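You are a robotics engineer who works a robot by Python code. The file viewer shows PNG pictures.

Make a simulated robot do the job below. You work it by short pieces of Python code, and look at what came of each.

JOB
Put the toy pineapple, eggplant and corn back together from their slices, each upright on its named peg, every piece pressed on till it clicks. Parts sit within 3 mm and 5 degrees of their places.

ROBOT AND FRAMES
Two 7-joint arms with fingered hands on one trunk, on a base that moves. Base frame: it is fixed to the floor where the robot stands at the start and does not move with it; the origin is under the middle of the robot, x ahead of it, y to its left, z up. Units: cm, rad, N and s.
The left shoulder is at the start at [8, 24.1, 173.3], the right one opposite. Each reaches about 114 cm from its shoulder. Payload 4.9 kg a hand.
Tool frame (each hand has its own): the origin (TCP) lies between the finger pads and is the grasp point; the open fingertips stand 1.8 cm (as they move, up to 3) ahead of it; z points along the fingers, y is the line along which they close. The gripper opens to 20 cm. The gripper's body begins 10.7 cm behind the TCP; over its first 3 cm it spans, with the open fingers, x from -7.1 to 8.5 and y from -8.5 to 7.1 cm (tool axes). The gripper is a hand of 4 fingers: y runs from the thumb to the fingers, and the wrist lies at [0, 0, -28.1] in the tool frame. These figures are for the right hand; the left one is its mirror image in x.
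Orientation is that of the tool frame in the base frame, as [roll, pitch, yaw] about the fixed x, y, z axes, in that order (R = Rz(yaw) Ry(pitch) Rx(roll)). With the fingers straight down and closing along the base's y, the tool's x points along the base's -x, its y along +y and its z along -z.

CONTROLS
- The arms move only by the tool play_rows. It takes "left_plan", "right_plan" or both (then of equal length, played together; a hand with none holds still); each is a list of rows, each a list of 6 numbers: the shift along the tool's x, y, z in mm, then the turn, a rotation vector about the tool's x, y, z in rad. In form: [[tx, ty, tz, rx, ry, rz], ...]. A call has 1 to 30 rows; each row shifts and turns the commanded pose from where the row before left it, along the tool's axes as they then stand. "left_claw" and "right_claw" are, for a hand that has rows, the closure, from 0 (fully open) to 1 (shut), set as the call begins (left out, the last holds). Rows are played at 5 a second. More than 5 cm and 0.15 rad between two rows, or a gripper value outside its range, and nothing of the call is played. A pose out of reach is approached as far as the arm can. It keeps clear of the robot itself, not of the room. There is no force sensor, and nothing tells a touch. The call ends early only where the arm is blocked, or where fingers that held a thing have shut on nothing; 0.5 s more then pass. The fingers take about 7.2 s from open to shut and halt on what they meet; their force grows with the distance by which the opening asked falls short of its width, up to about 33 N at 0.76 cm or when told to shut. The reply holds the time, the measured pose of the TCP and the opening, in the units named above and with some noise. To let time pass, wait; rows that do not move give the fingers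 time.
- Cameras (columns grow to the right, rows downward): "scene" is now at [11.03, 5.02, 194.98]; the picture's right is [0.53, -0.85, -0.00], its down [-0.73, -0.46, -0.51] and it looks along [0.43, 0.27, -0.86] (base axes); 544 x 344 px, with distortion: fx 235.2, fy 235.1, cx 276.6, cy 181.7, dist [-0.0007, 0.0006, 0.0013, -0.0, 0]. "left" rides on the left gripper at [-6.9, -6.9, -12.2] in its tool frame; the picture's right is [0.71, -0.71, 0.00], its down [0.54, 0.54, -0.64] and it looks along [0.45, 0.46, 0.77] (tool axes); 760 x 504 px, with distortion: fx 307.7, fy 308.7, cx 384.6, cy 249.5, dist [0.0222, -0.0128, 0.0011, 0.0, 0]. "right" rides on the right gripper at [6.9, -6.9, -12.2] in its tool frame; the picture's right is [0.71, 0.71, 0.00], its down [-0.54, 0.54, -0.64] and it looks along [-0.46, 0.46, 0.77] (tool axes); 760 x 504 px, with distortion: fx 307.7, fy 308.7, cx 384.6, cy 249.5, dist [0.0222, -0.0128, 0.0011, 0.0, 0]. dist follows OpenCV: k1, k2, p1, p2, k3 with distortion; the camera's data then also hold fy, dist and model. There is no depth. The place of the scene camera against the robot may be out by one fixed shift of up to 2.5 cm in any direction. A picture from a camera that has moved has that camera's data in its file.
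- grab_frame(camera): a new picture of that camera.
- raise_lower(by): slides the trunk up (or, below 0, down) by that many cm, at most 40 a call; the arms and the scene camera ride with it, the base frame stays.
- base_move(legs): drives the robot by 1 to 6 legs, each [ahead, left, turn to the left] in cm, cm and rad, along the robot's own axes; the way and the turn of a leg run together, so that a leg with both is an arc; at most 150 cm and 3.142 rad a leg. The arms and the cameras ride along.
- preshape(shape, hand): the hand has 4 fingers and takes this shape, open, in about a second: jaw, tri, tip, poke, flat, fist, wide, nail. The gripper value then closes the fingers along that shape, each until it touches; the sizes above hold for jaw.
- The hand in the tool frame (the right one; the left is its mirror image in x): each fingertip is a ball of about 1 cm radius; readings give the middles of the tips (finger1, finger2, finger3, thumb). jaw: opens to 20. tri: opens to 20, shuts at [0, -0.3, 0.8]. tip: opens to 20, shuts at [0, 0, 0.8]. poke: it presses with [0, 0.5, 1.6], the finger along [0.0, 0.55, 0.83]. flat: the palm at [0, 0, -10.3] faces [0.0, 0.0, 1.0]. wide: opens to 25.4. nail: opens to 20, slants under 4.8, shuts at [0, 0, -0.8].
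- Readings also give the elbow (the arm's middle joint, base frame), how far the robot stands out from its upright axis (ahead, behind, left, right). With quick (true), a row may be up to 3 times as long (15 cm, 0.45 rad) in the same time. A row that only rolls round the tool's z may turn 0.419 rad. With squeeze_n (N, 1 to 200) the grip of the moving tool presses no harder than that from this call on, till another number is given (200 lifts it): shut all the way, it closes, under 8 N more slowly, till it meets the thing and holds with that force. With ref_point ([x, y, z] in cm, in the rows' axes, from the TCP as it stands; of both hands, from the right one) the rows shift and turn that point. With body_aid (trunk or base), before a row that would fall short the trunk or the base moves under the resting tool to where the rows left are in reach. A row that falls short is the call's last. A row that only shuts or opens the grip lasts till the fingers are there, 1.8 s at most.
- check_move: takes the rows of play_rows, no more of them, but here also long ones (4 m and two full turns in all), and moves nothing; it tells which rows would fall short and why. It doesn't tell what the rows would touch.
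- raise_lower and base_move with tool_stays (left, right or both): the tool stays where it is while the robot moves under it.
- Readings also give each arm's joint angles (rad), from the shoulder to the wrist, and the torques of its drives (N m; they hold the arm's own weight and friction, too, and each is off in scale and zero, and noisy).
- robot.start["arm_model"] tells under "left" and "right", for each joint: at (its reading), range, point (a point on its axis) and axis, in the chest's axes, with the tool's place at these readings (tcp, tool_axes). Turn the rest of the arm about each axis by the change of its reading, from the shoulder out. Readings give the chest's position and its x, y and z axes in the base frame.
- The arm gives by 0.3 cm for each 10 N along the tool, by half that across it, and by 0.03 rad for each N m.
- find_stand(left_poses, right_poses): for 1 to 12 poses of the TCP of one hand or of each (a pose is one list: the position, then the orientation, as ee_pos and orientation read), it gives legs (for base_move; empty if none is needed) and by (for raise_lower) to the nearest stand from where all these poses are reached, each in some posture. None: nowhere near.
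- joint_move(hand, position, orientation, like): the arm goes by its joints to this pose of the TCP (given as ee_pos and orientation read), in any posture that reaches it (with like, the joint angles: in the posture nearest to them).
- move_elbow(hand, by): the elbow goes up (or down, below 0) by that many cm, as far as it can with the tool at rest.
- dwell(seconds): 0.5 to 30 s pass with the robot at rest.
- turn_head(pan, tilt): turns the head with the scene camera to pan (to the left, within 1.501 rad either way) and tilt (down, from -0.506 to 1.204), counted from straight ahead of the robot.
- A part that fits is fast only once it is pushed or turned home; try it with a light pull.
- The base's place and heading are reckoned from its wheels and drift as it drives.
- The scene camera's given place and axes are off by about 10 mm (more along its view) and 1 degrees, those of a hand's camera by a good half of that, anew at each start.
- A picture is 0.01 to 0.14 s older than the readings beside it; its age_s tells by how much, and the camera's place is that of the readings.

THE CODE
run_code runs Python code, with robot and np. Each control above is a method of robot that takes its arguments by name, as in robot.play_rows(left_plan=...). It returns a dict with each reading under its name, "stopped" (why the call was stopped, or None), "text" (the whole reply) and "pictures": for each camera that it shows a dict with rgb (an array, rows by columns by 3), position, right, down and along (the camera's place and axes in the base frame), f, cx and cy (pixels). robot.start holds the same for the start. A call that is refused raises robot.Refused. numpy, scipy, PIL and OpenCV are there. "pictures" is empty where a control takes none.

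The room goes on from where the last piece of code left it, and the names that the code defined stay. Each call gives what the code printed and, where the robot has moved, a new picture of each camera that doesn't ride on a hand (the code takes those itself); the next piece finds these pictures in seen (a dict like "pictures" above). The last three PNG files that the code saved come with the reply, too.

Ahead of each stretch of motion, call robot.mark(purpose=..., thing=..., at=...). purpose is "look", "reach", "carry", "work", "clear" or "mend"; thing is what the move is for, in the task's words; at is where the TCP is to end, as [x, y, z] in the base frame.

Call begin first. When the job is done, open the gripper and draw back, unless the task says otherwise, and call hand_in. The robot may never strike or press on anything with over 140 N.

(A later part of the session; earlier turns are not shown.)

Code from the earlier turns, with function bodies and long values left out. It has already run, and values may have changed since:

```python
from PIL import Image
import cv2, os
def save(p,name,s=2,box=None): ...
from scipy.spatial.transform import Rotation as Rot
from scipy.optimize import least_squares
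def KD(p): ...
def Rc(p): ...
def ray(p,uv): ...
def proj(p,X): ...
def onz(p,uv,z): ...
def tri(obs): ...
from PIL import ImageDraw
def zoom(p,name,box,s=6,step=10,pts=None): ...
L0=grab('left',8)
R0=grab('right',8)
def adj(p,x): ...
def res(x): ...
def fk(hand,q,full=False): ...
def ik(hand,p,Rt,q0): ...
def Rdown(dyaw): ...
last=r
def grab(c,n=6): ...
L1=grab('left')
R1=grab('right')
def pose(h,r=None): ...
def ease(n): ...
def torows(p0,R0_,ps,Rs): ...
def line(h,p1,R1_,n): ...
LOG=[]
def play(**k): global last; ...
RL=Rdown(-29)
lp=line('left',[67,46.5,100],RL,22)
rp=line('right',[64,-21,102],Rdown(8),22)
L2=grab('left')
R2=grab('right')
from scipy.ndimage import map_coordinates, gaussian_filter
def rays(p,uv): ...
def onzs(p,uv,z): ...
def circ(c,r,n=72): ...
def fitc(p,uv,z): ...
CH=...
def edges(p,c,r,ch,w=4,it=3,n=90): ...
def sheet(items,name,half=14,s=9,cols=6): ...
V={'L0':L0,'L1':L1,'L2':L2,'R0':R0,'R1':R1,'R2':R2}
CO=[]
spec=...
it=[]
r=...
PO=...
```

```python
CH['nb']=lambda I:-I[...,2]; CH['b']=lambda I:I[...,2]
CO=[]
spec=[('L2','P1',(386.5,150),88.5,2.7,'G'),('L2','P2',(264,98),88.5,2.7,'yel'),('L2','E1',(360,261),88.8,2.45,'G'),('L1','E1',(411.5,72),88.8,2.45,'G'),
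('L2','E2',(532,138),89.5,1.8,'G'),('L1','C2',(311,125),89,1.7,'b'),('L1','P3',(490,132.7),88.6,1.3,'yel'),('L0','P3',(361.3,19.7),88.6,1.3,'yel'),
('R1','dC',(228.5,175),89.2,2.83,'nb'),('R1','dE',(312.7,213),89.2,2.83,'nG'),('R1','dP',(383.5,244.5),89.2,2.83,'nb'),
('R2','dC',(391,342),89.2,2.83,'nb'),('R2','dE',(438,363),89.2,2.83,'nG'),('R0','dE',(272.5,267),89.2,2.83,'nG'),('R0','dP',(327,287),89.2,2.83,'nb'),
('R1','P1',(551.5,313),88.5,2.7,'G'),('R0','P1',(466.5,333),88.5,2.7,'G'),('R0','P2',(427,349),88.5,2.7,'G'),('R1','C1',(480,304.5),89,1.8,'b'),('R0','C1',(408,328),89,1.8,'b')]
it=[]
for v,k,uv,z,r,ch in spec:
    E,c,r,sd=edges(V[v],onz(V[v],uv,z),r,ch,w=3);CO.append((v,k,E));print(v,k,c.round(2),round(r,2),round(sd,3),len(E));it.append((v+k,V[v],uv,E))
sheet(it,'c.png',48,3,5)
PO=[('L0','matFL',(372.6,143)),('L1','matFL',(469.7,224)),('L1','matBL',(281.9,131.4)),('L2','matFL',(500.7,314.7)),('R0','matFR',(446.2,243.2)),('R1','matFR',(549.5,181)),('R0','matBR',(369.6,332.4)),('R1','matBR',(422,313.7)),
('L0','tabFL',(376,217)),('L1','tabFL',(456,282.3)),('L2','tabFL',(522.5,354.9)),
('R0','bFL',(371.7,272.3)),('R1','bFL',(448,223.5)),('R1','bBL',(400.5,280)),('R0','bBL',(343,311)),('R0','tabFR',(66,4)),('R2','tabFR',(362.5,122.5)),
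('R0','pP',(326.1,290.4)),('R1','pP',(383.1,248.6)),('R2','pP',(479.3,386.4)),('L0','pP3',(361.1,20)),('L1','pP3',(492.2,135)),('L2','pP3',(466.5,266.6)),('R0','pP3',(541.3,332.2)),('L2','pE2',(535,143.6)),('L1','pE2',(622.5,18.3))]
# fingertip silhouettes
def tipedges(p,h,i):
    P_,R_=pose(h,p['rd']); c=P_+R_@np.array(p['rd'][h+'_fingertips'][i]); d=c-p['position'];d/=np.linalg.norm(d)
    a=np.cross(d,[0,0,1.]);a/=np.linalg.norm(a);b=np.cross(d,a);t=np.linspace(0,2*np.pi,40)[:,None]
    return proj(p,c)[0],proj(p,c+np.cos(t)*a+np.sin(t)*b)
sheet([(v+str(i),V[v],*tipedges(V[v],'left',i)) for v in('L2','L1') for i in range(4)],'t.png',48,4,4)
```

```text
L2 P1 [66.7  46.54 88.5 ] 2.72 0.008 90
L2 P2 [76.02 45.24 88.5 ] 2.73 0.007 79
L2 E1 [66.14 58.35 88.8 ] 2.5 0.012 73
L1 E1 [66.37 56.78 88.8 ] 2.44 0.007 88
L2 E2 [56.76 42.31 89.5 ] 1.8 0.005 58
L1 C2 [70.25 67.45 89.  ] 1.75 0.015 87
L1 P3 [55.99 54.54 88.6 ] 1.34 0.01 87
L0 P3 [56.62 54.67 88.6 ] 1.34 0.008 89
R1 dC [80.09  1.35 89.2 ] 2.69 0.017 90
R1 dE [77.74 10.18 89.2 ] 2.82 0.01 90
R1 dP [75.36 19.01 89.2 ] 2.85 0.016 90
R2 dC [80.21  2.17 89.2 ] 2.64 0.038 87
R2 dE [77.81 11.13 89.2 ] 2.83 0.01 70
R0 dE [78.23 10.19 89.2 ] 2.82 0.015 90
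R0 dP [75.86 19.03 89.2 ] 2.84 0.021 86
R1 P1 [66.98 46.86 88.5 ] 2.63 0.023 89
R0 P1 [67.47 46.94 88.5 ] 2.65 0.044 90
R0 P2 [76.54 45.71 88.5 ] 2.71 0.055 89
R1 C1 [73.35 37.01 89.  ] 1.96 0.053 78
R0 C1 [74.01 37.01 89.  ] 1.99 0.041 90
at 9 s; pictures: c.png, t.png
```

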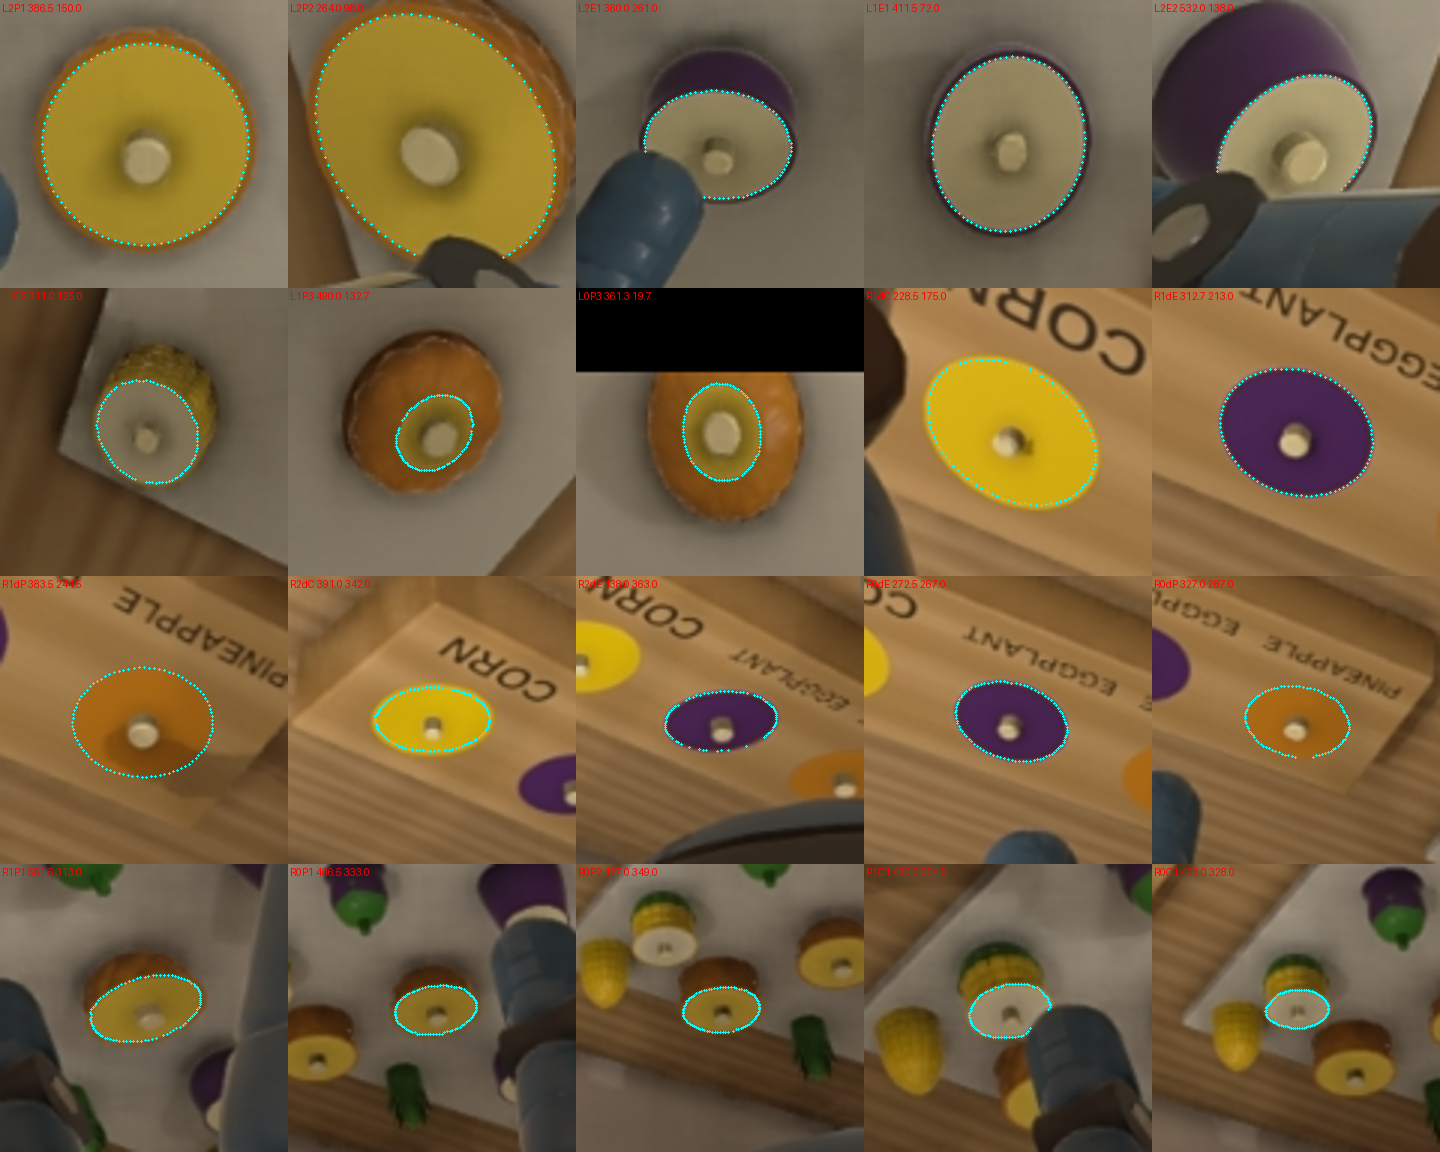

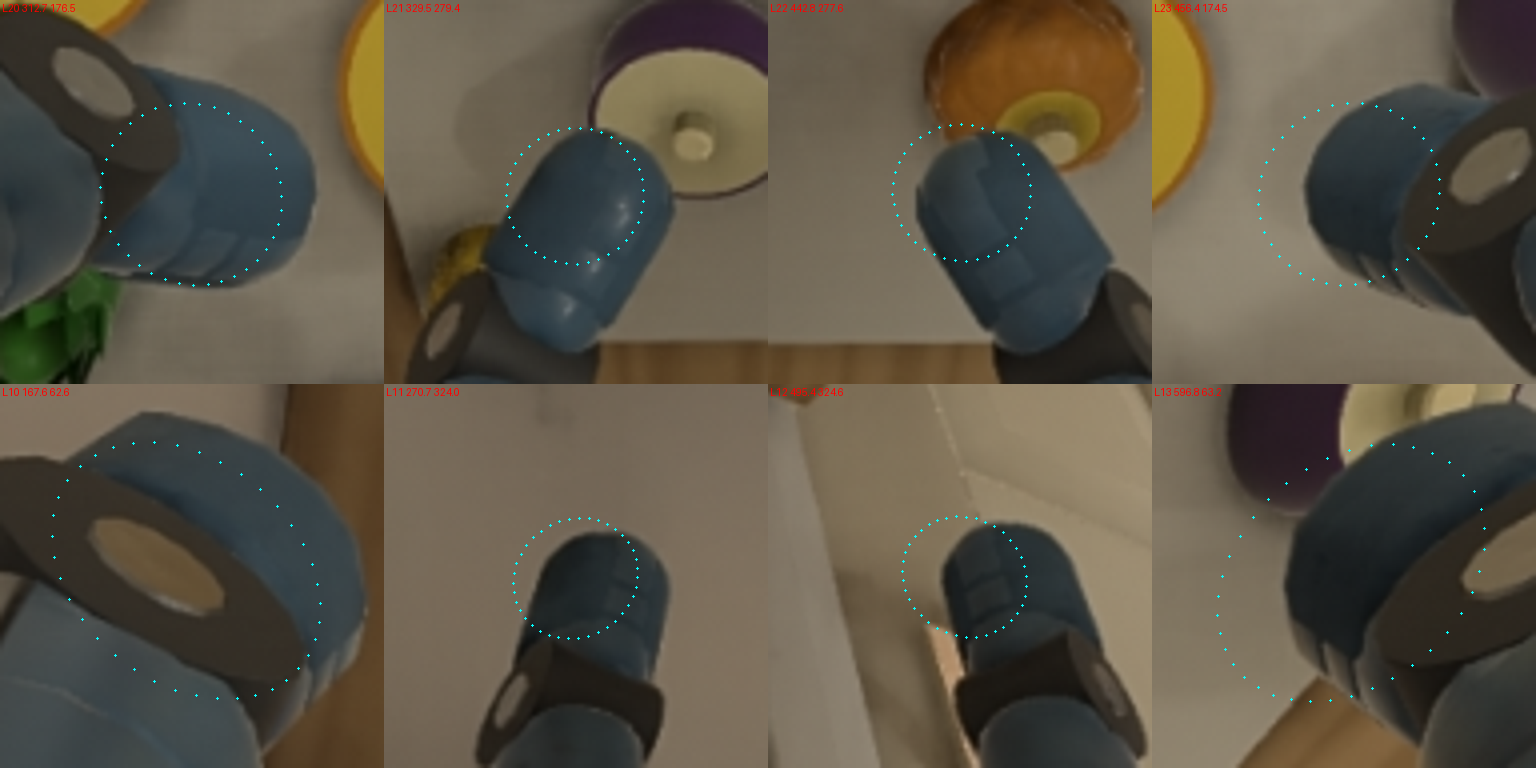

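```python
sil={('L2',0):[(315,185),(308,150),(288,118),(310,225),(290,258),(262,280)],('L2',1):[(610,128),(640,135),(665,165),(675,200),(580,133),(555,152)],
('L2',2):[(985,130),(950,142),(925,170),(916,200),(1020,137)],('L2',3):[(1305,190),(1315,145),(1350,108),(1315,235),(1345,272)],
('L1',0):[(365,610),(355,545),(320,495),(270,455),(355,660)],('L1',1):[(605,532),(640,540),(665,570),(570,542),(545,570)],
('L1',2):[(1010,522),(975,528),(950,550),(942,580),(1045,530),(1068,555)],('L1',3):[(1286,590),(1298,525),(1340,475),(1295,640),(1400,435)]}
TO=[]
for (v,i),pts in sil.items():
    c=tipedges(V[v],'left',i)[0];o=np.array([int(round(c[0])),int(round(c[1]))])-48
    TO.append((v,i,np.array(pts)%384/4-.5+o))
def cam(p,he,dv=np.zeros(6),db=None):
    q=dict(p);R=Rc(p);U,_,W=np.linalg.svd(R);R=U@W
    pos=p['position']+R@he[:3]+dv[:3];R=Rot.from_rotvec(dv[3:]).as_matrix()@R@Rot.from_rotvec(he[3:]).as_matrix()
    if db is not None:
        B=Rot.from_rotvec([0,0,db[2]]).as_matrix();pos=B@pos+[db[0],db[1],0];R=B@R
    q['position']=pos;q['right'],q['down'],q['along']=R.T;return q
G={}
def bundle(show=True):
    global HE,CV,G
    vs=list(V);cs=sorted({k for _,k,_ in CO});ps=sorted({k for _,k,_ in PO})
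    x0=list(np.zeros(18+6*len(vs)))
    for k in cs:
        v,_,E=[o for o in CO if o[1]==k][0];c,r,_=fitc(V[v],E,G[k][2] if k in G else 89.5);x0+=[*c,r]
    for k in ps:
        v,_,uv=[o for o in PO if o[1]==k][0];x0+=list(onz(V[v],uv,G[k][2] if k in G else 88))
    def unpack(x):
        he={'L':x[:6],'R':x[6:12]};o=18+6*len(vs)
        C={v:cam(V[v],he[v[0]],x[18+6*i:24+6*i],x[12:15] if v in('L0','R0') else None) for i,v in enumerate(vs)}
        g={k:x[o+4*i:o+4*i+4] for i,k in enumerate(cs)};o+=4*len(cs);g.update({k:x[o+3*i:o+3*i+3] for i,k in enumerate(ps)})
        return he,C,g
    def res(x,det=False):
        he,C,g=unpack(x);r=[];lab=[]
        for v,k,E in CO:
            Q=onzs(C[v],E,g[k][2]);d=np.linalg.norm(Q[:,:2]-g[k][:2],axis=1)-g[k][3];d=d*308/np.linalg.norm(g[k][:3]-C[v]['position'])
            m=d.mean() if len(E)>75 or v[0]=='R' else 0
            r.append((d-m*(.9 if v[0]=='R' else .5))/(.25 if v[0]=='L' else .5)*np.sqrt(12/len(E)));lab.append(v+k)
        for v,k,uv in PO: r.append((proj(C[v],g[k])[0]-uv)/.5);lab.append(v+k)
        for v,i,E in TO:
            P_,R_=pose('left',V[v]['rd']);t=np.array(V[v]['rd']['left_fingertips'][i]);t=t+x[16]*np.r_[t[:2]/np.linalg.norm(t[:2]),0]+[0,0,x[17]]
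            c=cam(V[v],he['L']);r.append((np.linalg.norm(np.cross(rays(c,E),P_+R_@t-c['position']),axis=1)-1-x[15])/.1);lab.append(v+'t%d'%i)
        r+=[x[0:3]/.4,x[3:6]/.007,x[6:9]/.4,x[9:12]/.007,x[12:14]/.3,x[14:15]/.005,x[15:18]/.1]
        r+=[(x[18:18+6*len(vs)].reshape(-1,6)/[.04,.04,.04,.001,.001,.001]).ravel()]
        for grp in(['matFL','matFR','matBR','matBL'],['tabFL','tabFR'],['dP','dE','dC','bFL','bBL']):
            z=np.array([g[k][2] for k in grp]);r.append((z-z.mean())/.03)
        r.append(np.array([g[k][2]-90 for k in g])/5)
        r.append([(g['P1'][2]-g['P2'][2])/.3,(g['pP3'][2]-g['P3'][2]-.7)/.2,(g['pE2'][2]-g['E2'][2]-.7)/.2])
        for a,b in(('pP','dP'),('pP3','P3'),('pE2','E2')): r.append((g[a][:2]-g[b][:2])/.02)
        if det: return {l:round(float(np.sum(np.square(a))),1) for l,a in zip(lab,r) if np.sum(np.square(a))>4}
        return np.concatenate(r)
    s=least_squares(res,np.array(x0),x_scale='jac',loss='soft_l1',f_scale=2,max_nfev=40)
    HE,CV,G=unpack(s.x)
    sd=np.sqrt(np.diag(np.linalg.inv(s.jac.T@s.jac)))
    if show:
        print('cost',round(s.cost,1),res(s.x,True));print('HE',s.x[:18].round(3),'\nsd',sd[:18].round(3))
        gs=unpack(sd)[2]
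        for k in G: print(k,G[k].round(2),gs[k][:3].round(2))
np.set_printoptions(suppress=True,linewidth=160)
bundle()
```

```text
cost 39.4 {'R2dC': 4.5, 'R1C1': 4.7, 'L2t2': 7.5}
HE [-0.453  0.011  0.298  0.004 -0.003  0.006 -0.09   0.691 -0.134  0.005 -0.002  0.003 -0.127  0.029  0.001  0.026  0.011  0.008] 
sd [0.064 0.088 0.124 0.003 0.003 0.002 0.188 0.211 0.19  0.003 0.003 0.002 0.081 0.106 0.001 0.035 0.061 0.096]
C1 [73.31 36.11 90.26  1.9 ] [0.12 0.2  0.22]
C2 [70.63 67.33 90.    1.68] [0.34 1.94 5.  ]
E1 [66.89 57.06 90.19  2.31] [0.06 0.09 0.15]
E2 [57.8  42.35 90.36  1.71] [0.08 0.08 0.19]
P1 [67.27 46.34 89.33  2.6 ] [0.06 0.1  0.2 ]
P2 [76.15 45.04 89.35  2.6 ] [0.09 0.11 0.23]
P3 [56.69 55.   89.37  1.31] [0.08 0.09 0.18]
dC [79.94  1.45 90.24  2.61] [0.14 0.17 0.19]
dE [77.64 10.11 90.25  2.76] [0.13 0.16 0.19]
dP [75.33 18.76 90.25  2.78] [0.11 0.16 0.19]
bBL [77.94 24.48 90.25] [0.13 0.17 0.19]
bFL [67.87 21.71 90.24] [0.12 0.17 0.19]
matBL [72.41 71.5  86.88] [0.1  0.16 0.2 ]
matBR [82.93 35.18 86.88] [0.19 0.2  0.2 ]
matFL [46.74 64.02 86.88] [0.12 0.13 0.2 ]
matFR [57.22 27.59 86.88] [0.11 0.17 0.2 ]
pE2 [57.79 42.34 91.05] [0.08 0.08 0.19]
pP [75.33 18.76 90.93] [0.12 0.16 0.2 ]
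pP3 [56.68 54.99 90.04] [0.08 0.09 0.17]
tabFL [37.75 72.85 85.93] [0.16 0.18 0.21]
tabFR [ 65.44 -22.48  85.93] [0.18 0.2  0.21]
at 9 s; pictures: none, as the robot has not moved
```

```python
robot.mark(purpose='reach',thing='bottom slice of the pineapple',at=[67.27,46.34,89.4])
r=play(left_plan=line('left',[67.27,46.34,89.4],RL,8))
V['L3']=grab('left'); p=cam(V['L3'],HE['L'])
it=[]
for k,ch in [('P1','yel'),('E1','G'),('P2','yel'),('E2','G')]:
    try:
        E,c,rr,sd=edges(p,G[k][:3],G[k][3],ch,w=4);print(k,c.round(2),round(rr,3),round(sd,3),len(E));it.append((k,E))
    except Exception as e: print(k,e)
zoom(p,'l.png',(0,0,760,504),2,50,np.vstack([e for _,e in it]))
def prof(p,k,zs,rs,n=40): return np.vstack([proj(p,circ([*G[k][:2],z],r,n)) for z,r in zip(zs,rs)])
sheet([('P1',CV[v],proj(CV[v],G['P1'][:3]-[0,0,1])[0],prof(CV[v],'P1',[89.33,88.1,86.88],[2.77,2.6,1.9])) for v in('R1','R0')],'c.png',28,12)
```

```text
t 11.3 stop None pos [67.19, 46.27, 89.4] ori [-3.139, -0.001, 2.63] w 7.5 
   tips [[-4.63, 0.03, 0.7], [0.06, 4.71, 0.7], [4.7, -0.13, 0.71], [-0.06, -4.64, 0.77]] 
   tq [0.47, 18.35, -0.55, 14.33, 0.08, -0.14, -0.05] chest [16.36, 3.06, 167.4]
P1 [67.35 46.22 89.33] 2.599 0.006 90
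E1 [67.01 56.88 90.19] 2.308 0.012 84
P2 [76.23 44.9  89.35] 2.59 0.006 46
E2 [57.87 42.32 90.36] 1.805 0.035 47
at 11 s; pictures: scene, l.png, c.png
```

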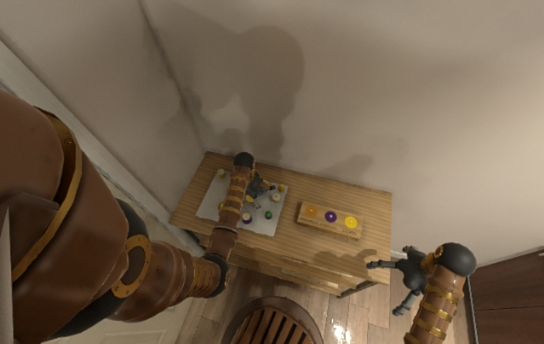

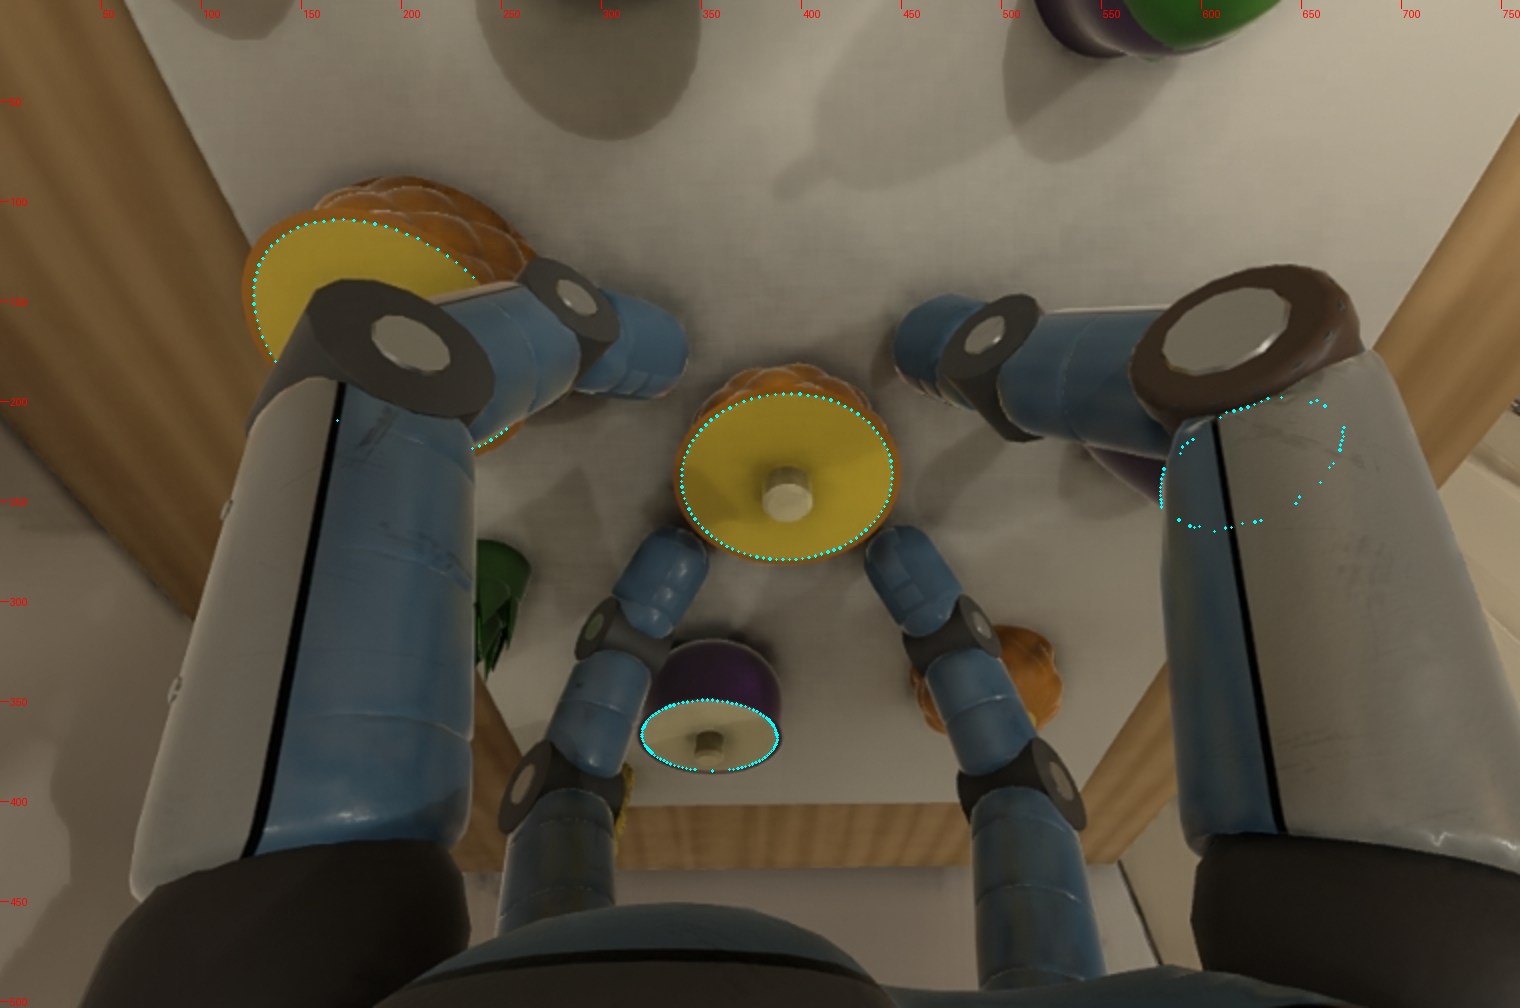

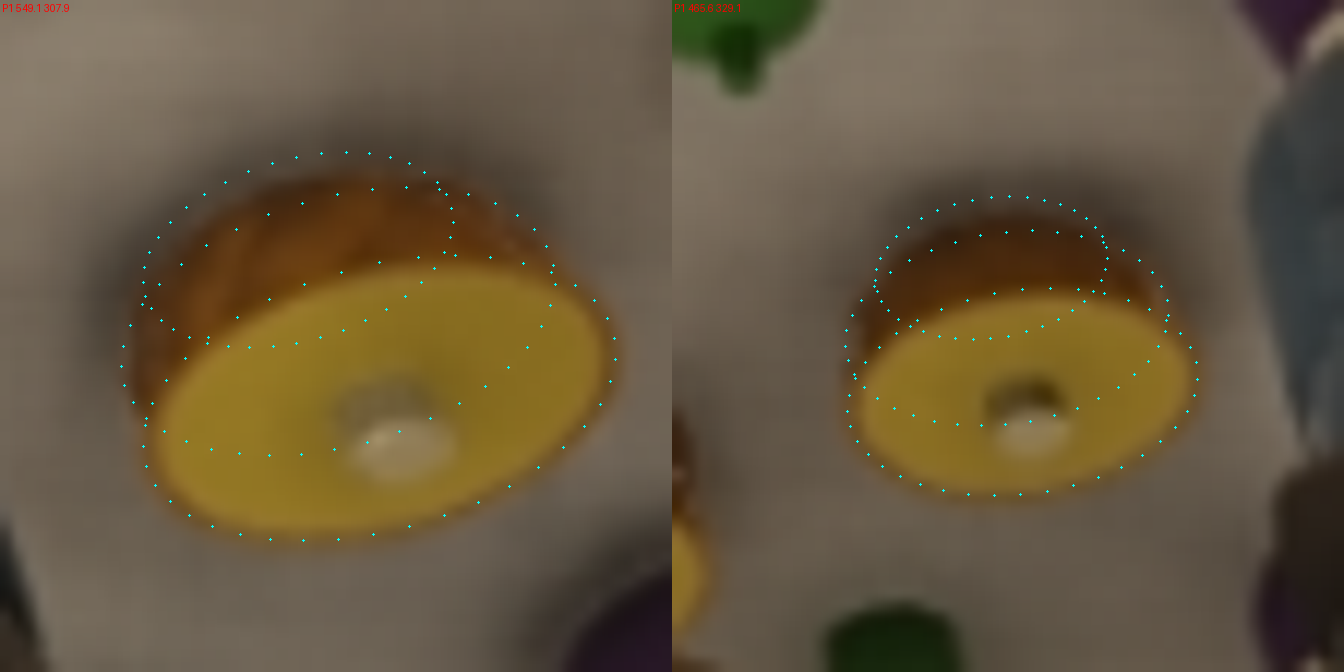

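```python
for k,E in it[:3]: CO.append(('L3',k,E))
Z=[0.,0,0,0,0,0]
def rel(d,n): return line('left',pose('left')[0]+np.array(d,float),None,n)
r=play(left_plan=rel([.15,-.05,0],1)+[Z]*5,left_claw=1)
def fit3(p,E,c,r):
    # circle of known radius: centre and tilt
    d=rays(p,E)
    def f(x):
        n=np.array([x[3],x[4],1]);n=n/np.linalg.norm(n);Q=p['position']+d*(((x[:3]-p['position'])@n)/(d@n))[:,None]
        return np.linalg.norm(Q-x[:3],axis=1)-r
    s=least_squares(f,[*c,0,0],loss='soft_l1',f_scale=.01);return s.x[:3],s.x[3:],s.fun.std()
def look():
    v='L%d'%sum(k[0]=='L' for k in V);V[v]=grab('left');p=cam(V[v],HE['L']);p['name']=v;return p
def meas(p,c0,r0,ch,lab='',w=4):
    E,c,rr,sd=edges(p,np.array(c0,float),r0,ch,w=w);c3,t,s3=fit3(p,E,c,r0);P_,R_=pose('left',p['rd'])
    print(lab,p['name'],'flat',c.round(2),round(rr,3),round(sd,3),len(E),'| 3d',c3.round(2),'tilt deg',np.degrees(t).round(1),round(s3,3),'rel',(c3-P_).round(2))
    return E,c,c3,t
p=look();E,c,c3,t=meas(p,[67.35,46.22,89.33],2.6,'yel','P1')
zoom(p,'l.png',(270,140,510,330),5,20,E)
```

```text
t 12.9 stop None pos [67.6, 46.19, 89.27] ori [-3.139, -0.001, 2.63] w 4.94 
   tips [[-3.34, -0.04, 0.65], [-0.06, 3.32, 0.78], [3.22, 0.04, 0.7], [0.0, -3.17, 0.78]] 
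   tq [0.42, 18.06, -0.15, 13.63, 0.09, -0.19, -0.06] chest [16.37, 3.07, 167.4]
P1 L4 flat [67.39 46.53 89.33] 2.624 0.007 90 | 3d [67.41 46.45 89.43] tilt deg [ 0.2 -0. ] 0.006 rel [-0.19  0.26  0.16]
at 13 s; pictures: scene, l.png
```

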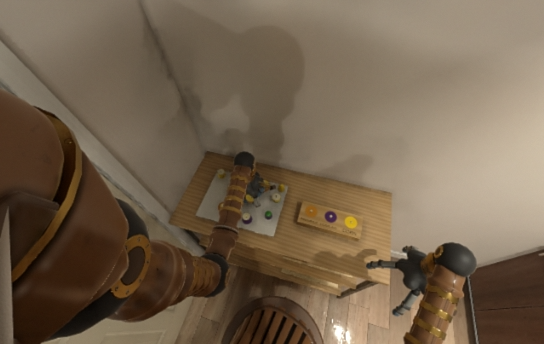

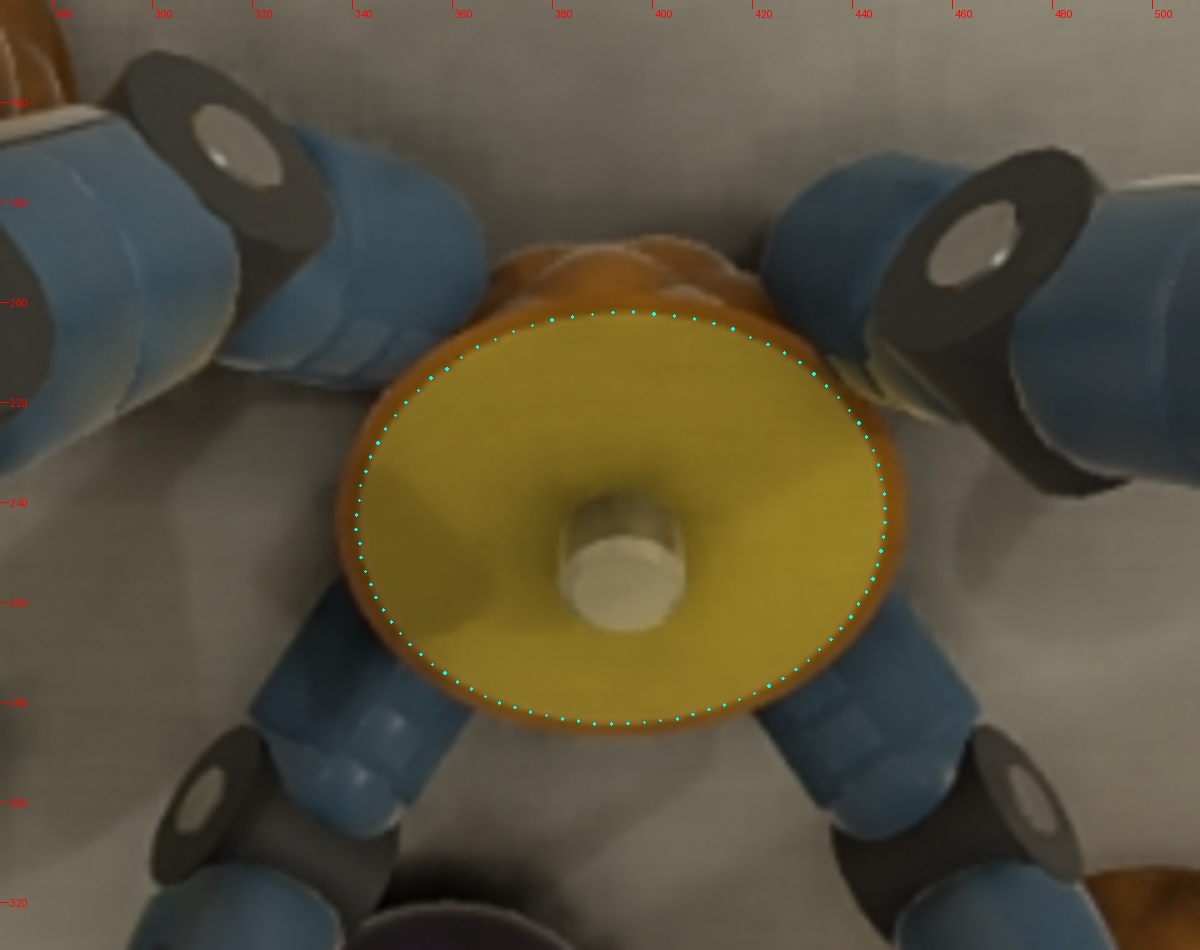

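```python
for v in ['L1','L2','L3','L4']:
    P_,R_=pose('left',V[v]['rd']);rd=V[v]['rd']
    a,b=fk('left',rd['left_joint angles']);Cx=np.array(rd['chest axes']).T
    print(v,(R_.T@(V[v]['position']-P_)).round(3),(R_.T@V[v]['along']).round(4),P_,'fk',(Cx@a+rd['chest position']).round(2))
for v in ['L3','L4']:
    q=cam(V[v],HE['L']);q['name']=v
    meas(q,G['E1'][:3],G['E1'][3],'G','E1');meas(q,G['P2'][:3],2.6,'yel','P2')
```

```text
L1 [ -6.907  -6.99  -12.176] [0.4549 0.4535 0.7664] [ 65.68  61.32 110.31] fk [ 65.39  60.95 110.69]
L2 [ -6.911  -6.84  -12.165] [0.4554 0.4533 0.7662] [ 66.85  46.43 100.11] fk [ 66.54  46.16 100.35]
L3 [ -7.024  -6.884 -12.109] [0.4574 0.4537 0.7649] [67.19 46.27 89.4 ] fk [66.88 46.1  89.64]
L4 [ -6.707  -6.913 -12.129] [0.4568 0.4556 0.764 ] [67.6  46.19 89.27] fk [67.22 45.97 89.71]
E1 L3 flat [67.01 56.88 90.19] 2.308 0.012 84 | 3d [67.01 56.87 90.19] tilt deg [-0.1  0.2] 0.011 rel [-0.18 10.6   0.79]
P2 L3 flat [76.23 44.9  89.35] 2.591 0.006 46 | 3d [76.25 44.93 89.3 ] tilt deg [-0.3  0.1] 0.005 rel [ 9.06 -1.34 -0.1 ]
E1 L4 flat [66.93 56.85 90.19] 2.289 0.017 81 | 3d [66.91 57.   90.1 ] tilt deg [-0.2  0.2] 0.015 rel [-0.69 10.81  0.83]
P2 L4 flat [76.08 44.99 89.35] 2.582 0.005 51 | 3d [76.15 45.07 89.22] tilt deg [-0.3 -0.2] 0.004 rel [ 8.55 -1.12 -0.05]
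at 13 s; pictures: none, as the robot has not moved
```

```python
from scipy.interpolate import BSpline
def path(pts,n,R1_=None,p0=None):
    P_,Q=pose('left'); P_=P_ if p0 is None else np.array(p0)
    C=np.array([P_]+[np.array(a,float) for a in pts]);k=min(2,len(C)-1)
    kn=np.r_[[0]*k,np.linspace(0,1,len(C)-k+1),[1]*k];X=BSpline(kn,C,k)(np.linspace(0,1,600))
    L=np.r_[0,np.cumsum(np.linalg.norm(np.diff(X,axis=0),axis=1))];s=ease(n)
    ps=np.stack([np.interp(s*L[-1],L,X[:,i]) for i in range(3)],1)
    rv=Rot.from_matrix(R1_@Q.T).as_rotvec() if R1_ is not None else np.zeros(3)
    return torows(P_,Q,ps,[Rot.from_rotvec(rv*u).as_matrix()@Q for u in s])
def arc(goal,ztop,n,up=7,R1_=None):
    P_=pose('left')[0];g=np.array(goal,float);d=g-P_;d[2]=0
    pts=[P_+[0,0,up*.6],[P_[0],P_[1],ztop],[*(P_+.4*d)[:2],ztop],[*(P_+.9*d)[:2],ztop],g]
    return path(pts,n,R1_)
goal=[75.35,18.6,100.5]
robot.mark(purpose='carry',thing='bottom slice of the pineapple',at=goal)
r=play(left_plan=arc(goal,101.5,16))
p=look();P_=pose('left')[0]
E,c,c3,t=meas(p,P_+[0,.15,.15],2.6,'yel','P1')
E2,c,c3,t=meas(p,G['dP'][:3],G['dP'][3],'nb','dP')
zoom(p,'l.png',(0,0,760,504),2,50,np.vstack([E,E2]))
```

```text
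t 17.1 stop None pos [75.28, 18.5, 100.61] ori [-3.138, -0.001, 2.632] w 4.94 
   tips [[-3.13, 0.06, 0.69], [-0.03, 3.31, 0.74], [3.3, 0.0, 0.71], [0.0, -3.17, 0.78]] 
   tq [0.26, 20.92, 0.25, 13.83, 0.28, 0.02, -0.08] chest [16.44, 2.93, 167.35]
P1 L5 flat [ 75.22  18.88 100.76] 2.616 0.006 90 | 3d [ 75.24  18.81 100.84] tilt deg [-0.2  0. ] 0.006 rel [-0.04  0.31  0.23]
dP L5 flat [75.51 18.58 90.25] 2.794 0.01 78 | 3d [75.52 18.54 90.36] tilt deg [-0.4  0.2] 0.01 rel [  0.24   0.04 -10.25]
at 17 s; pictures: scene, l.png
```

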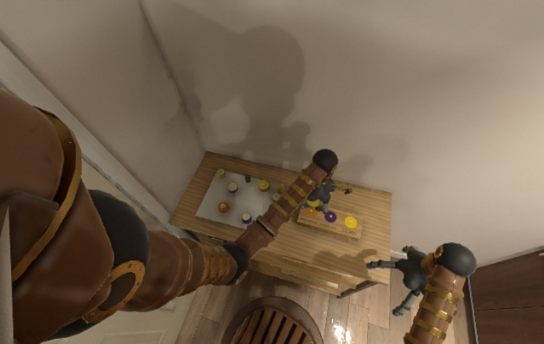

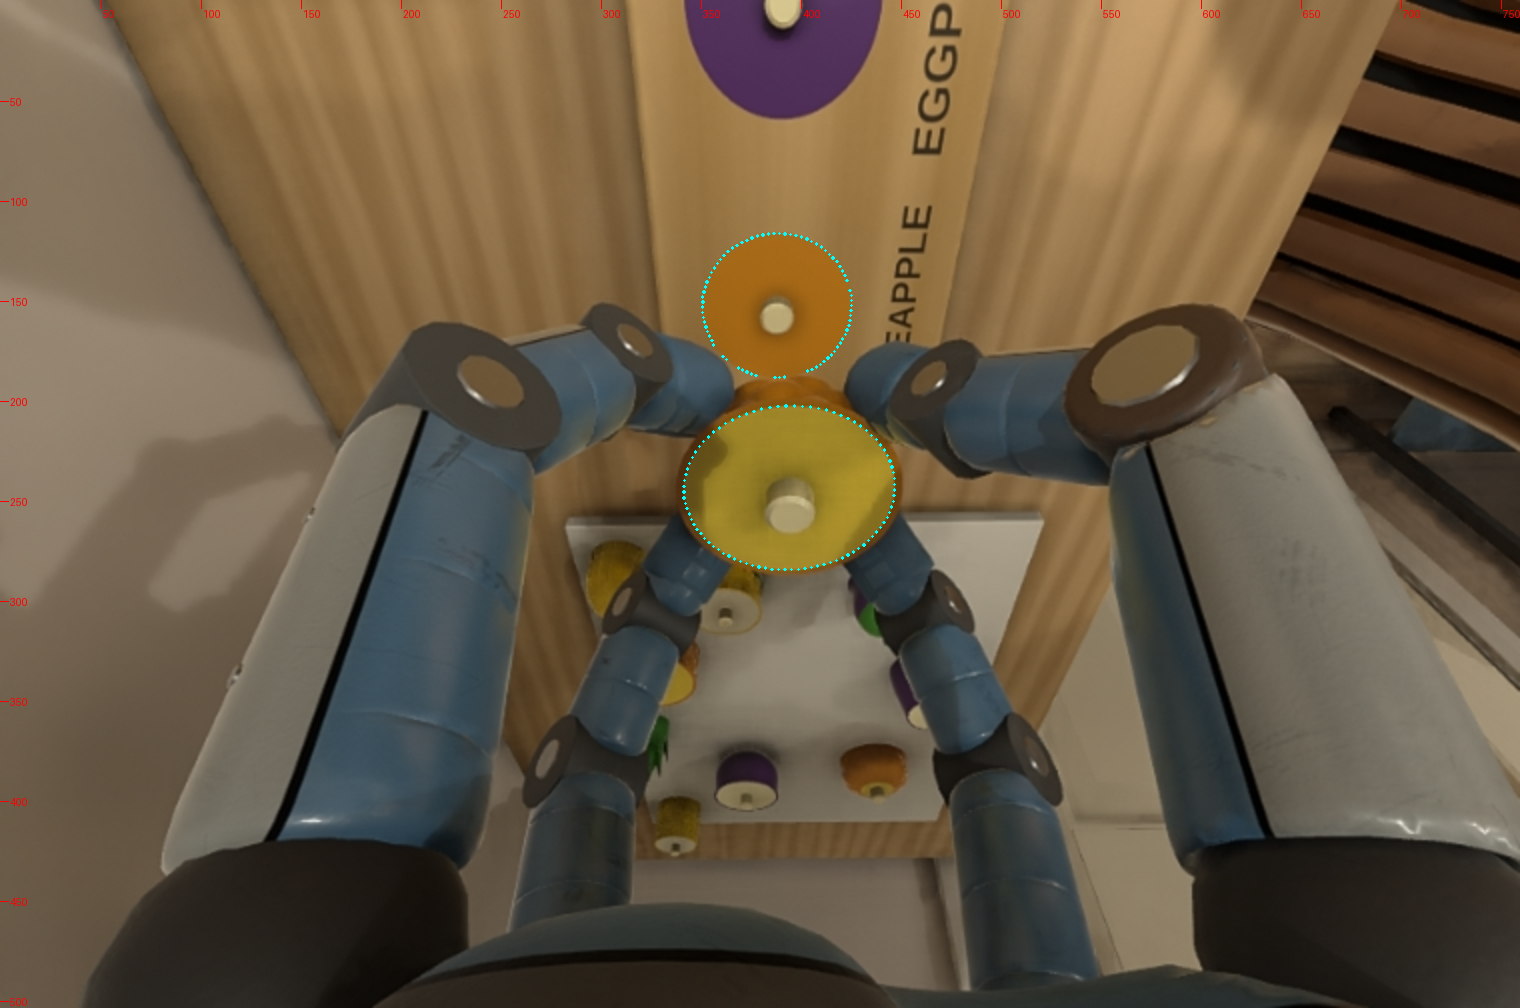

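```python
CO.append(('L5','dP',E2));it=[]
for k,ch in [('dE','nG'),('E1','G'),('C1','b'),('C2','b')]:
    c0=G[k][:3] if k!='C2' else onz(p,(338,419.5),90.3)
    E,c,c3,t=meas(p,c0,G[k][3],ch,k,w=3);it.append((k,p,proj(p,c)[0],E));CO.append(('L5',k,E))
PO+=[('L5','matBR',(283,262.5)),('L5','matFR',(521.5,259.5))]
sheet(it,'c.png',50,4)
sheet([(k,p,uv) for v,k,uv in PO[-2:]]+[(k,p,proj(p,G[k])[0]) for k in('pP','pP3','matFL')],'p.png',12,10)
```

```text
dE L5 flat [77.78  9.92 90.25] 2.787 0.004 45 | 3d [77.76  9.87 90.73] tilt deg [-6.3 -1.9] 0.004 rel [ 2.48 -8.63 -9.88]
E1 L5 flat [67.16 57.05 90.19] 2.299 0.026 78 | 3d [67.08 57.36 90.04] tilt deg [-0.2 -0. ] 0.025 rel [ -8.2   38.86 -10.57]
C1 L5 flat [73.62 35.93 90.26] 1.859 0.023 57 | 3d [73.62 36.11 90.11] tilt deg [0.4 0.9] 0.023 rel [ -1.66  17.61 -10.5 ]
C2 L5 flat [70.95 67.27 90.3 ] 1.732 0.024 80 | 3d [71.13 65.88 90.84] tilt deg [-0.2 -0.5] 0.021 rel [-4.15 47.38 -9.77]
at 17 s; pictures: c.png, p.png
```

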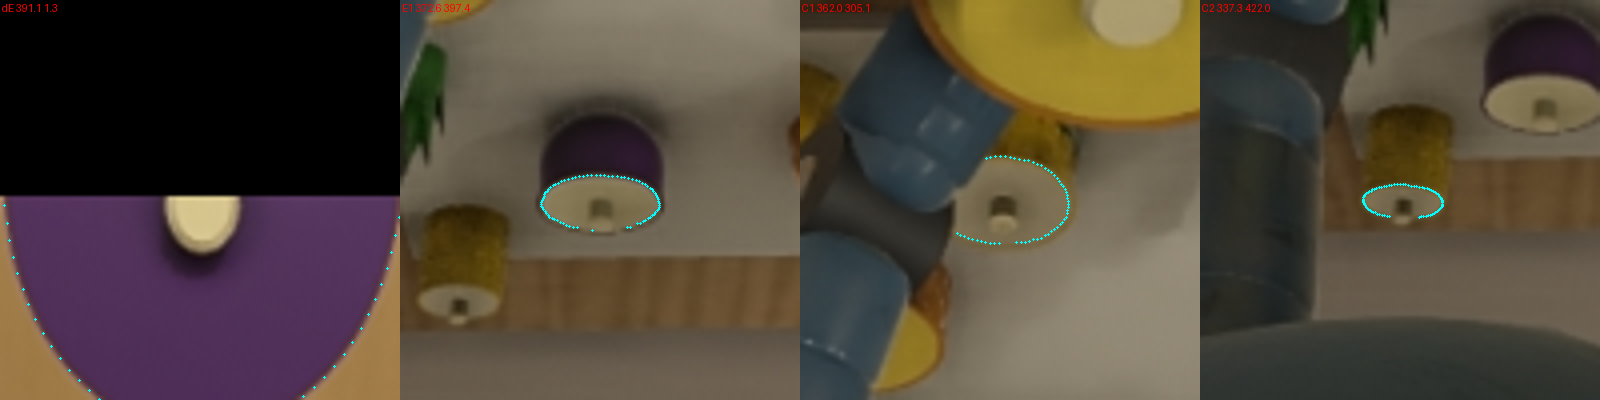

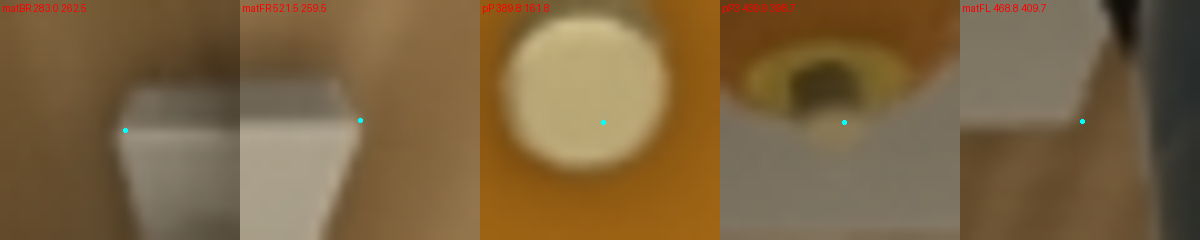

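```python
PO=PO[:-2]+[('L5','matBR',(282.1,262.3)),('L5','matFR',(521.8,259.6)),('L5','pP',(388.1,158.9)),('L5','pP3',(438.9,396.6)),('L5','matFL',(467.7,410.1))]
import inspect
def bundle(show=True):
    global HE,CV,G
    vs=[v for v in V if any(o[0]==v for o in CO+PO)];cs=sorted({k for _,k,_ in CO});ps=sorted({k for _,k,_ in PO})
    x0=list(np.r_[HE['L'],HE['R'],np.zeros(6+6*len(vs))])
    for k in cs: x0+=list(G[k])
    for k in ps: x0+=list(G[k])
    G0=dict(G)
    def unpack(x):
        he={'L':x[:6],'R':x[6:12]};o=18+6*len(vs)
        C={v:cam(V[v],he[v[0]],x[18+6*i:24+6*i],x[12:15] if v in('L0','R0') else None) for i,v in enumerate(vs)}
        g={k:x[o+4*i:o+4*i+4] for i,k in enumerate(cs)};o+=4*len(cs);g.update({k:x[o+3*i:o+3*i+3] for i,k in enumerate(ps)})
        return he,C,g
    def res(x,det=False):
        he,C,g=unpack(x);r=[];lab=[]
        for v,k,E in CO:
            Q=onzs(C[v],E,g[k][2]);d=np.linalg.norm(Q[:,:2]-g[k][:2],axis=1)-g[k][3];d=d*308/np.linalg.norm(g[k][:3]-C[v]['position'])
            m=d.mean() if len(E)>75 or v[0]=='R' else 0
            r.append((d-m*(.9 if v[0]=='R' else .5))/(.25 if v[0]=='L' else .5)*np.sqrt(12/len(E)));lab.append(v+k)
        for v,k,uv in PO: r.append((proj(C[v],g[k])[0]-uv)/.5);lab.append(v+k)
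        for v,i,E in TO:
            t=np.array(V[v]['rd']['left_fingertips'][i]);t=t+x[16]*np.r_[t[:2]/np.linalg.norm(t[:2]),0]+[0,0,x[17]]
            c=cam(NOM,he['L']);r.append((np.linalg.norm(np.cross(rays(c,E),t-c['position']),axis=1)-1-x[15])/.1);lab.append(v+'t%d'%i)
        r+=[x[0:3]/.4,x[3:6]/.007,x[6:9]/.4,x[9:12]/.007,x[12:14]/.3,x[14:15]/.005,x[15:18]/.1]
        r+=[(x[18:18+6*len(vs)].reshape(-1,6)/[.08,.08,.08,.0015,.0015,.0015]).ravel()]
        for grp in(['matFL','matFR','matBR','matBL'],['tabFL','tabFR'],['dP','dE','dC','bFL','bBL']):
            z=np.array([g[k][2] for k in grp]);r.append((z-z.mean())/.03)
        r.append(np.array([g[k][2]-90 for k in g])/5)
        r.append([(g['P1'][2]-g['P2'][2])/.3,(g['pP3'][2]-g['P3'][2]-.7)/.2,(g['pE2'][2]-g['E2'][2]-.7)/.2])
        for a,b in(('pP','dP'),('pP3','P3'),('pE2','E2')): r.append((g[a][:2]-g[b][:2])/.02)
        if det: return {l:round(float(np.sum(np.square(a))),1) for l,a in zip(lab,r) if np.sum(np.square(a))>4}
        return np.concatenate(r)
    s=least_squares(res,np.array(x0),x_scale='jac',loss='soft_l1',f_scale=2,max_nfev=25)
    HE,CV,g=unpack(s.x);G.update(g)
    sd=np.sqrt(np.diag(np.linalg.inv(s.jac.T@s.jac)))
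    if show:
        print('cost',round(s.cost,1),res(s.x,True));print('HE',s.x[:18].round(3),'\nsd',sd[:18].round(3))
        for i,v in enumerate(vs): print(v,s.x[18+6*i:24+6*i].round(3))
        gs=unpack(sd)[2]
        for k in g: print(k,G[k].round(3),gs[k].round(3))
NOM=dict(L0);NOM['position']=np.array([-6.9,-6.9,-12.18]);a=np.radians(40);h=np.sqrt(.5)
NOM['right']=np.array([h,-h,0]);NOM['along']=np.array([h*np.sin(a),h*np.sin(a),np.cos(a)]);NOM['down']=np.cross(NOM['along'],NOM['right'])
bundle()
p=cam(V['L5'],HE['L']);p['name']='L5'
meas(p,P_*0+[75.24,18.81,100.84],G['P1'][3],'yel','P1');meas(p,G['dP'][:3],G['dP'][3],'nb','dP');
```

```text
cost 64.1 {'R2dC': 4.5, 'R1C1': 5.6, 'L3E1': 4.7, 'L5E1': 5.3, 'L5C1': 8.3, 'L5C2': 4.6, 'R1matFR': 4.1, 'L5pP3': 8.6}
HE [-0.484  0.019  0.257  0.005  0.     0.004 -0.28   0.556 -0.214  0.005 -0.001  0.003 -0.161 -0.001  0.001  0.009 -0.     0.009] 
sd [0.043 0.076 0.124 0.002 0.002 0.002 0.169 0.167 0.158 0.003 0.003 0.002 0.106 0.129 0.002 0.033 0.06  0.096]
L0 [-0.02  -0.009 -0.008 -0.     0.    -0.001]
L1 [ 0.007  0.02   0.053  0.     0.    -0.001]
L2 [ 0.069 -0.077 -0.004 -0.    -0.001  0.   ]
R0 [ 0.009  0.009 -0.     0.    -0.     0.   ]
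R1 [ 0.01   0.006  0.055  0.     0.    -0.   ]
R2 [-0.002 -0.017 -0.034 -0.     0.    -0.   ]
L3 [-0.016  0.006 -0.042  0.002  0.     0.001]
L5 [-0.053  0.059 -0.011 -0.001  0.     0.001]
C1 [73.418 36.045 90.112  1.862] [0.061 0.096 0.147 0.013]
C2 [70.642 67.234 90.199  1.685] [0.078 0.112 0.15  0.015]
E1 [66.893 57.016 90.104  2.324] [0.067 0.091 0.143 0.009]
E2 [57.801 42.213 90.315  1.721] [0.089 0.08  0.174 0.012]
P1 [67.301 46.24  89.282  2.609] [0.06  0.08  0.144 0.011]
P2 [76.23  44.972 89.265  2.606] [0.066 0.086 0.149 0.013]
P3 [56.626 54.914 89.26   1.312] [0.084 0.092 0.167 0.013]
dC [80.02   1.222 90.15   2.612] [0.099 0.114 0.156 0.132]
dE [77.721  9.914 90.151  2.799] [0.081 0.1   0.157 0.015]
dP [75.404 18.607 90.152  2.806] [0.071 0.094 0.153 0.015]
bBL [78.025 24.334 90.154] [0.103 0.122 0.158]
bFL [67.919 21.563 90.147] [0.092 0.119 0.158]
matBL [72.393 71.5   86.826] [0.1   0.144 0.161]
matBR [83.016 35.077 86.825] [0.089 0.127 0.16 ]
matFL [46.645 63.922 86.83 ] [0.112 0.121 0.159]
matFR [57.241 27.495 86.823] [0.086 0.106 0.159]
pE2 [57.798 42.203 91.013] [0.088 0.08  0.174]
pP [75.405 18.603 90.831] [0.072 0.095 0.161]
pP3 [56.623 54.901 89.899] [0.083 0.093 0.157]
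tabFL [37.589 72.756 85.834] [0.164 0.164 0.189]
tabFR [ 65.483 -22.729  85.836] [0.159 0.149 0.189]
P1 L5 flat [ 75.22  18.8  100.84] 2.604 0.006 90 | 3d [ 75.22  18.81 100.83] tilt deg [-0.   0.1] 0.006 rel [-0.06  0.31  0.22]
dP L5 flat [75.47 18.58 90.15] 2.809 0.01 78 | 3d [75.47 18.56 90.2 ] tilt deg [-0.2  0.2] 0.009 rel [  0.19   0.06 -10.41]
at 17 s; pictures: none, as the robot has not moved
```

```python
robot.mark(purpose='carry',thing='bottom slice of the pineapple',at=[75.5,18.3,93.6])
r=play(left_plan=rel([.25,-.24,-7.0],7))
p=look();P_=pose('left')[0]
E,c,c3,t=meas(p,P_+[0,.25,.2],G['P1'][3],'yel','P1')
E2,c,c3,t=meas(p,G['dP'][:3],G['dP'][3],'nb','dP')
E3,c,c3,t=meas(p,G['dE'][:3],G['dE'][3],'nG','dE')
zoom(p,'l.png',(200,0,580,330),3.5,50,np.vstack([E,E2,E3]))
q=grab('right');zoom(q,'r.png',(420,330,540,410),8)
```

```text
t 19.0 stop None pos [75.55, 18.43, 93.61] ori [-3.138, -0.001, 2.632] w 4.94 
   tips [[-3.13, 0.06, 0.69], [-0.03, 3.31, 0.74], [3.3, 0.0, 0.71], [0.0, -3.17, 0.78]] 
   tq [0.75, 21.22, 0.71, 14.93, 0.07, -0.01, 0.0] chest [16.43, 2.93, 167.35]
P1 L6 flat [75.37 18.6  93.81] 2.605 0.007 90 | 3d [75.37 18.6  93.81] tilt deg [-0.1  0.1] 0.007 rel [-0.18  0.17  0.2 ]
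dP L6 flat [75.33 18.64 90.15] 2.904 0.015 41 | 3d [75.43 18.33 90.67] tilt deg [-0.3 -0.2] 0.014 rel [-0.12 -0.1  -2.94]
dE L6 flat [77.66  9.86 90.15] 2.808 0.003 49 | 3d [77.64  9.84 90.25] tilt deg [-2.  -1.3] 0.003 rel [ 2.09 -8.59 -3.36]
at 19 s; pictures: scene, l.png, r.png
```

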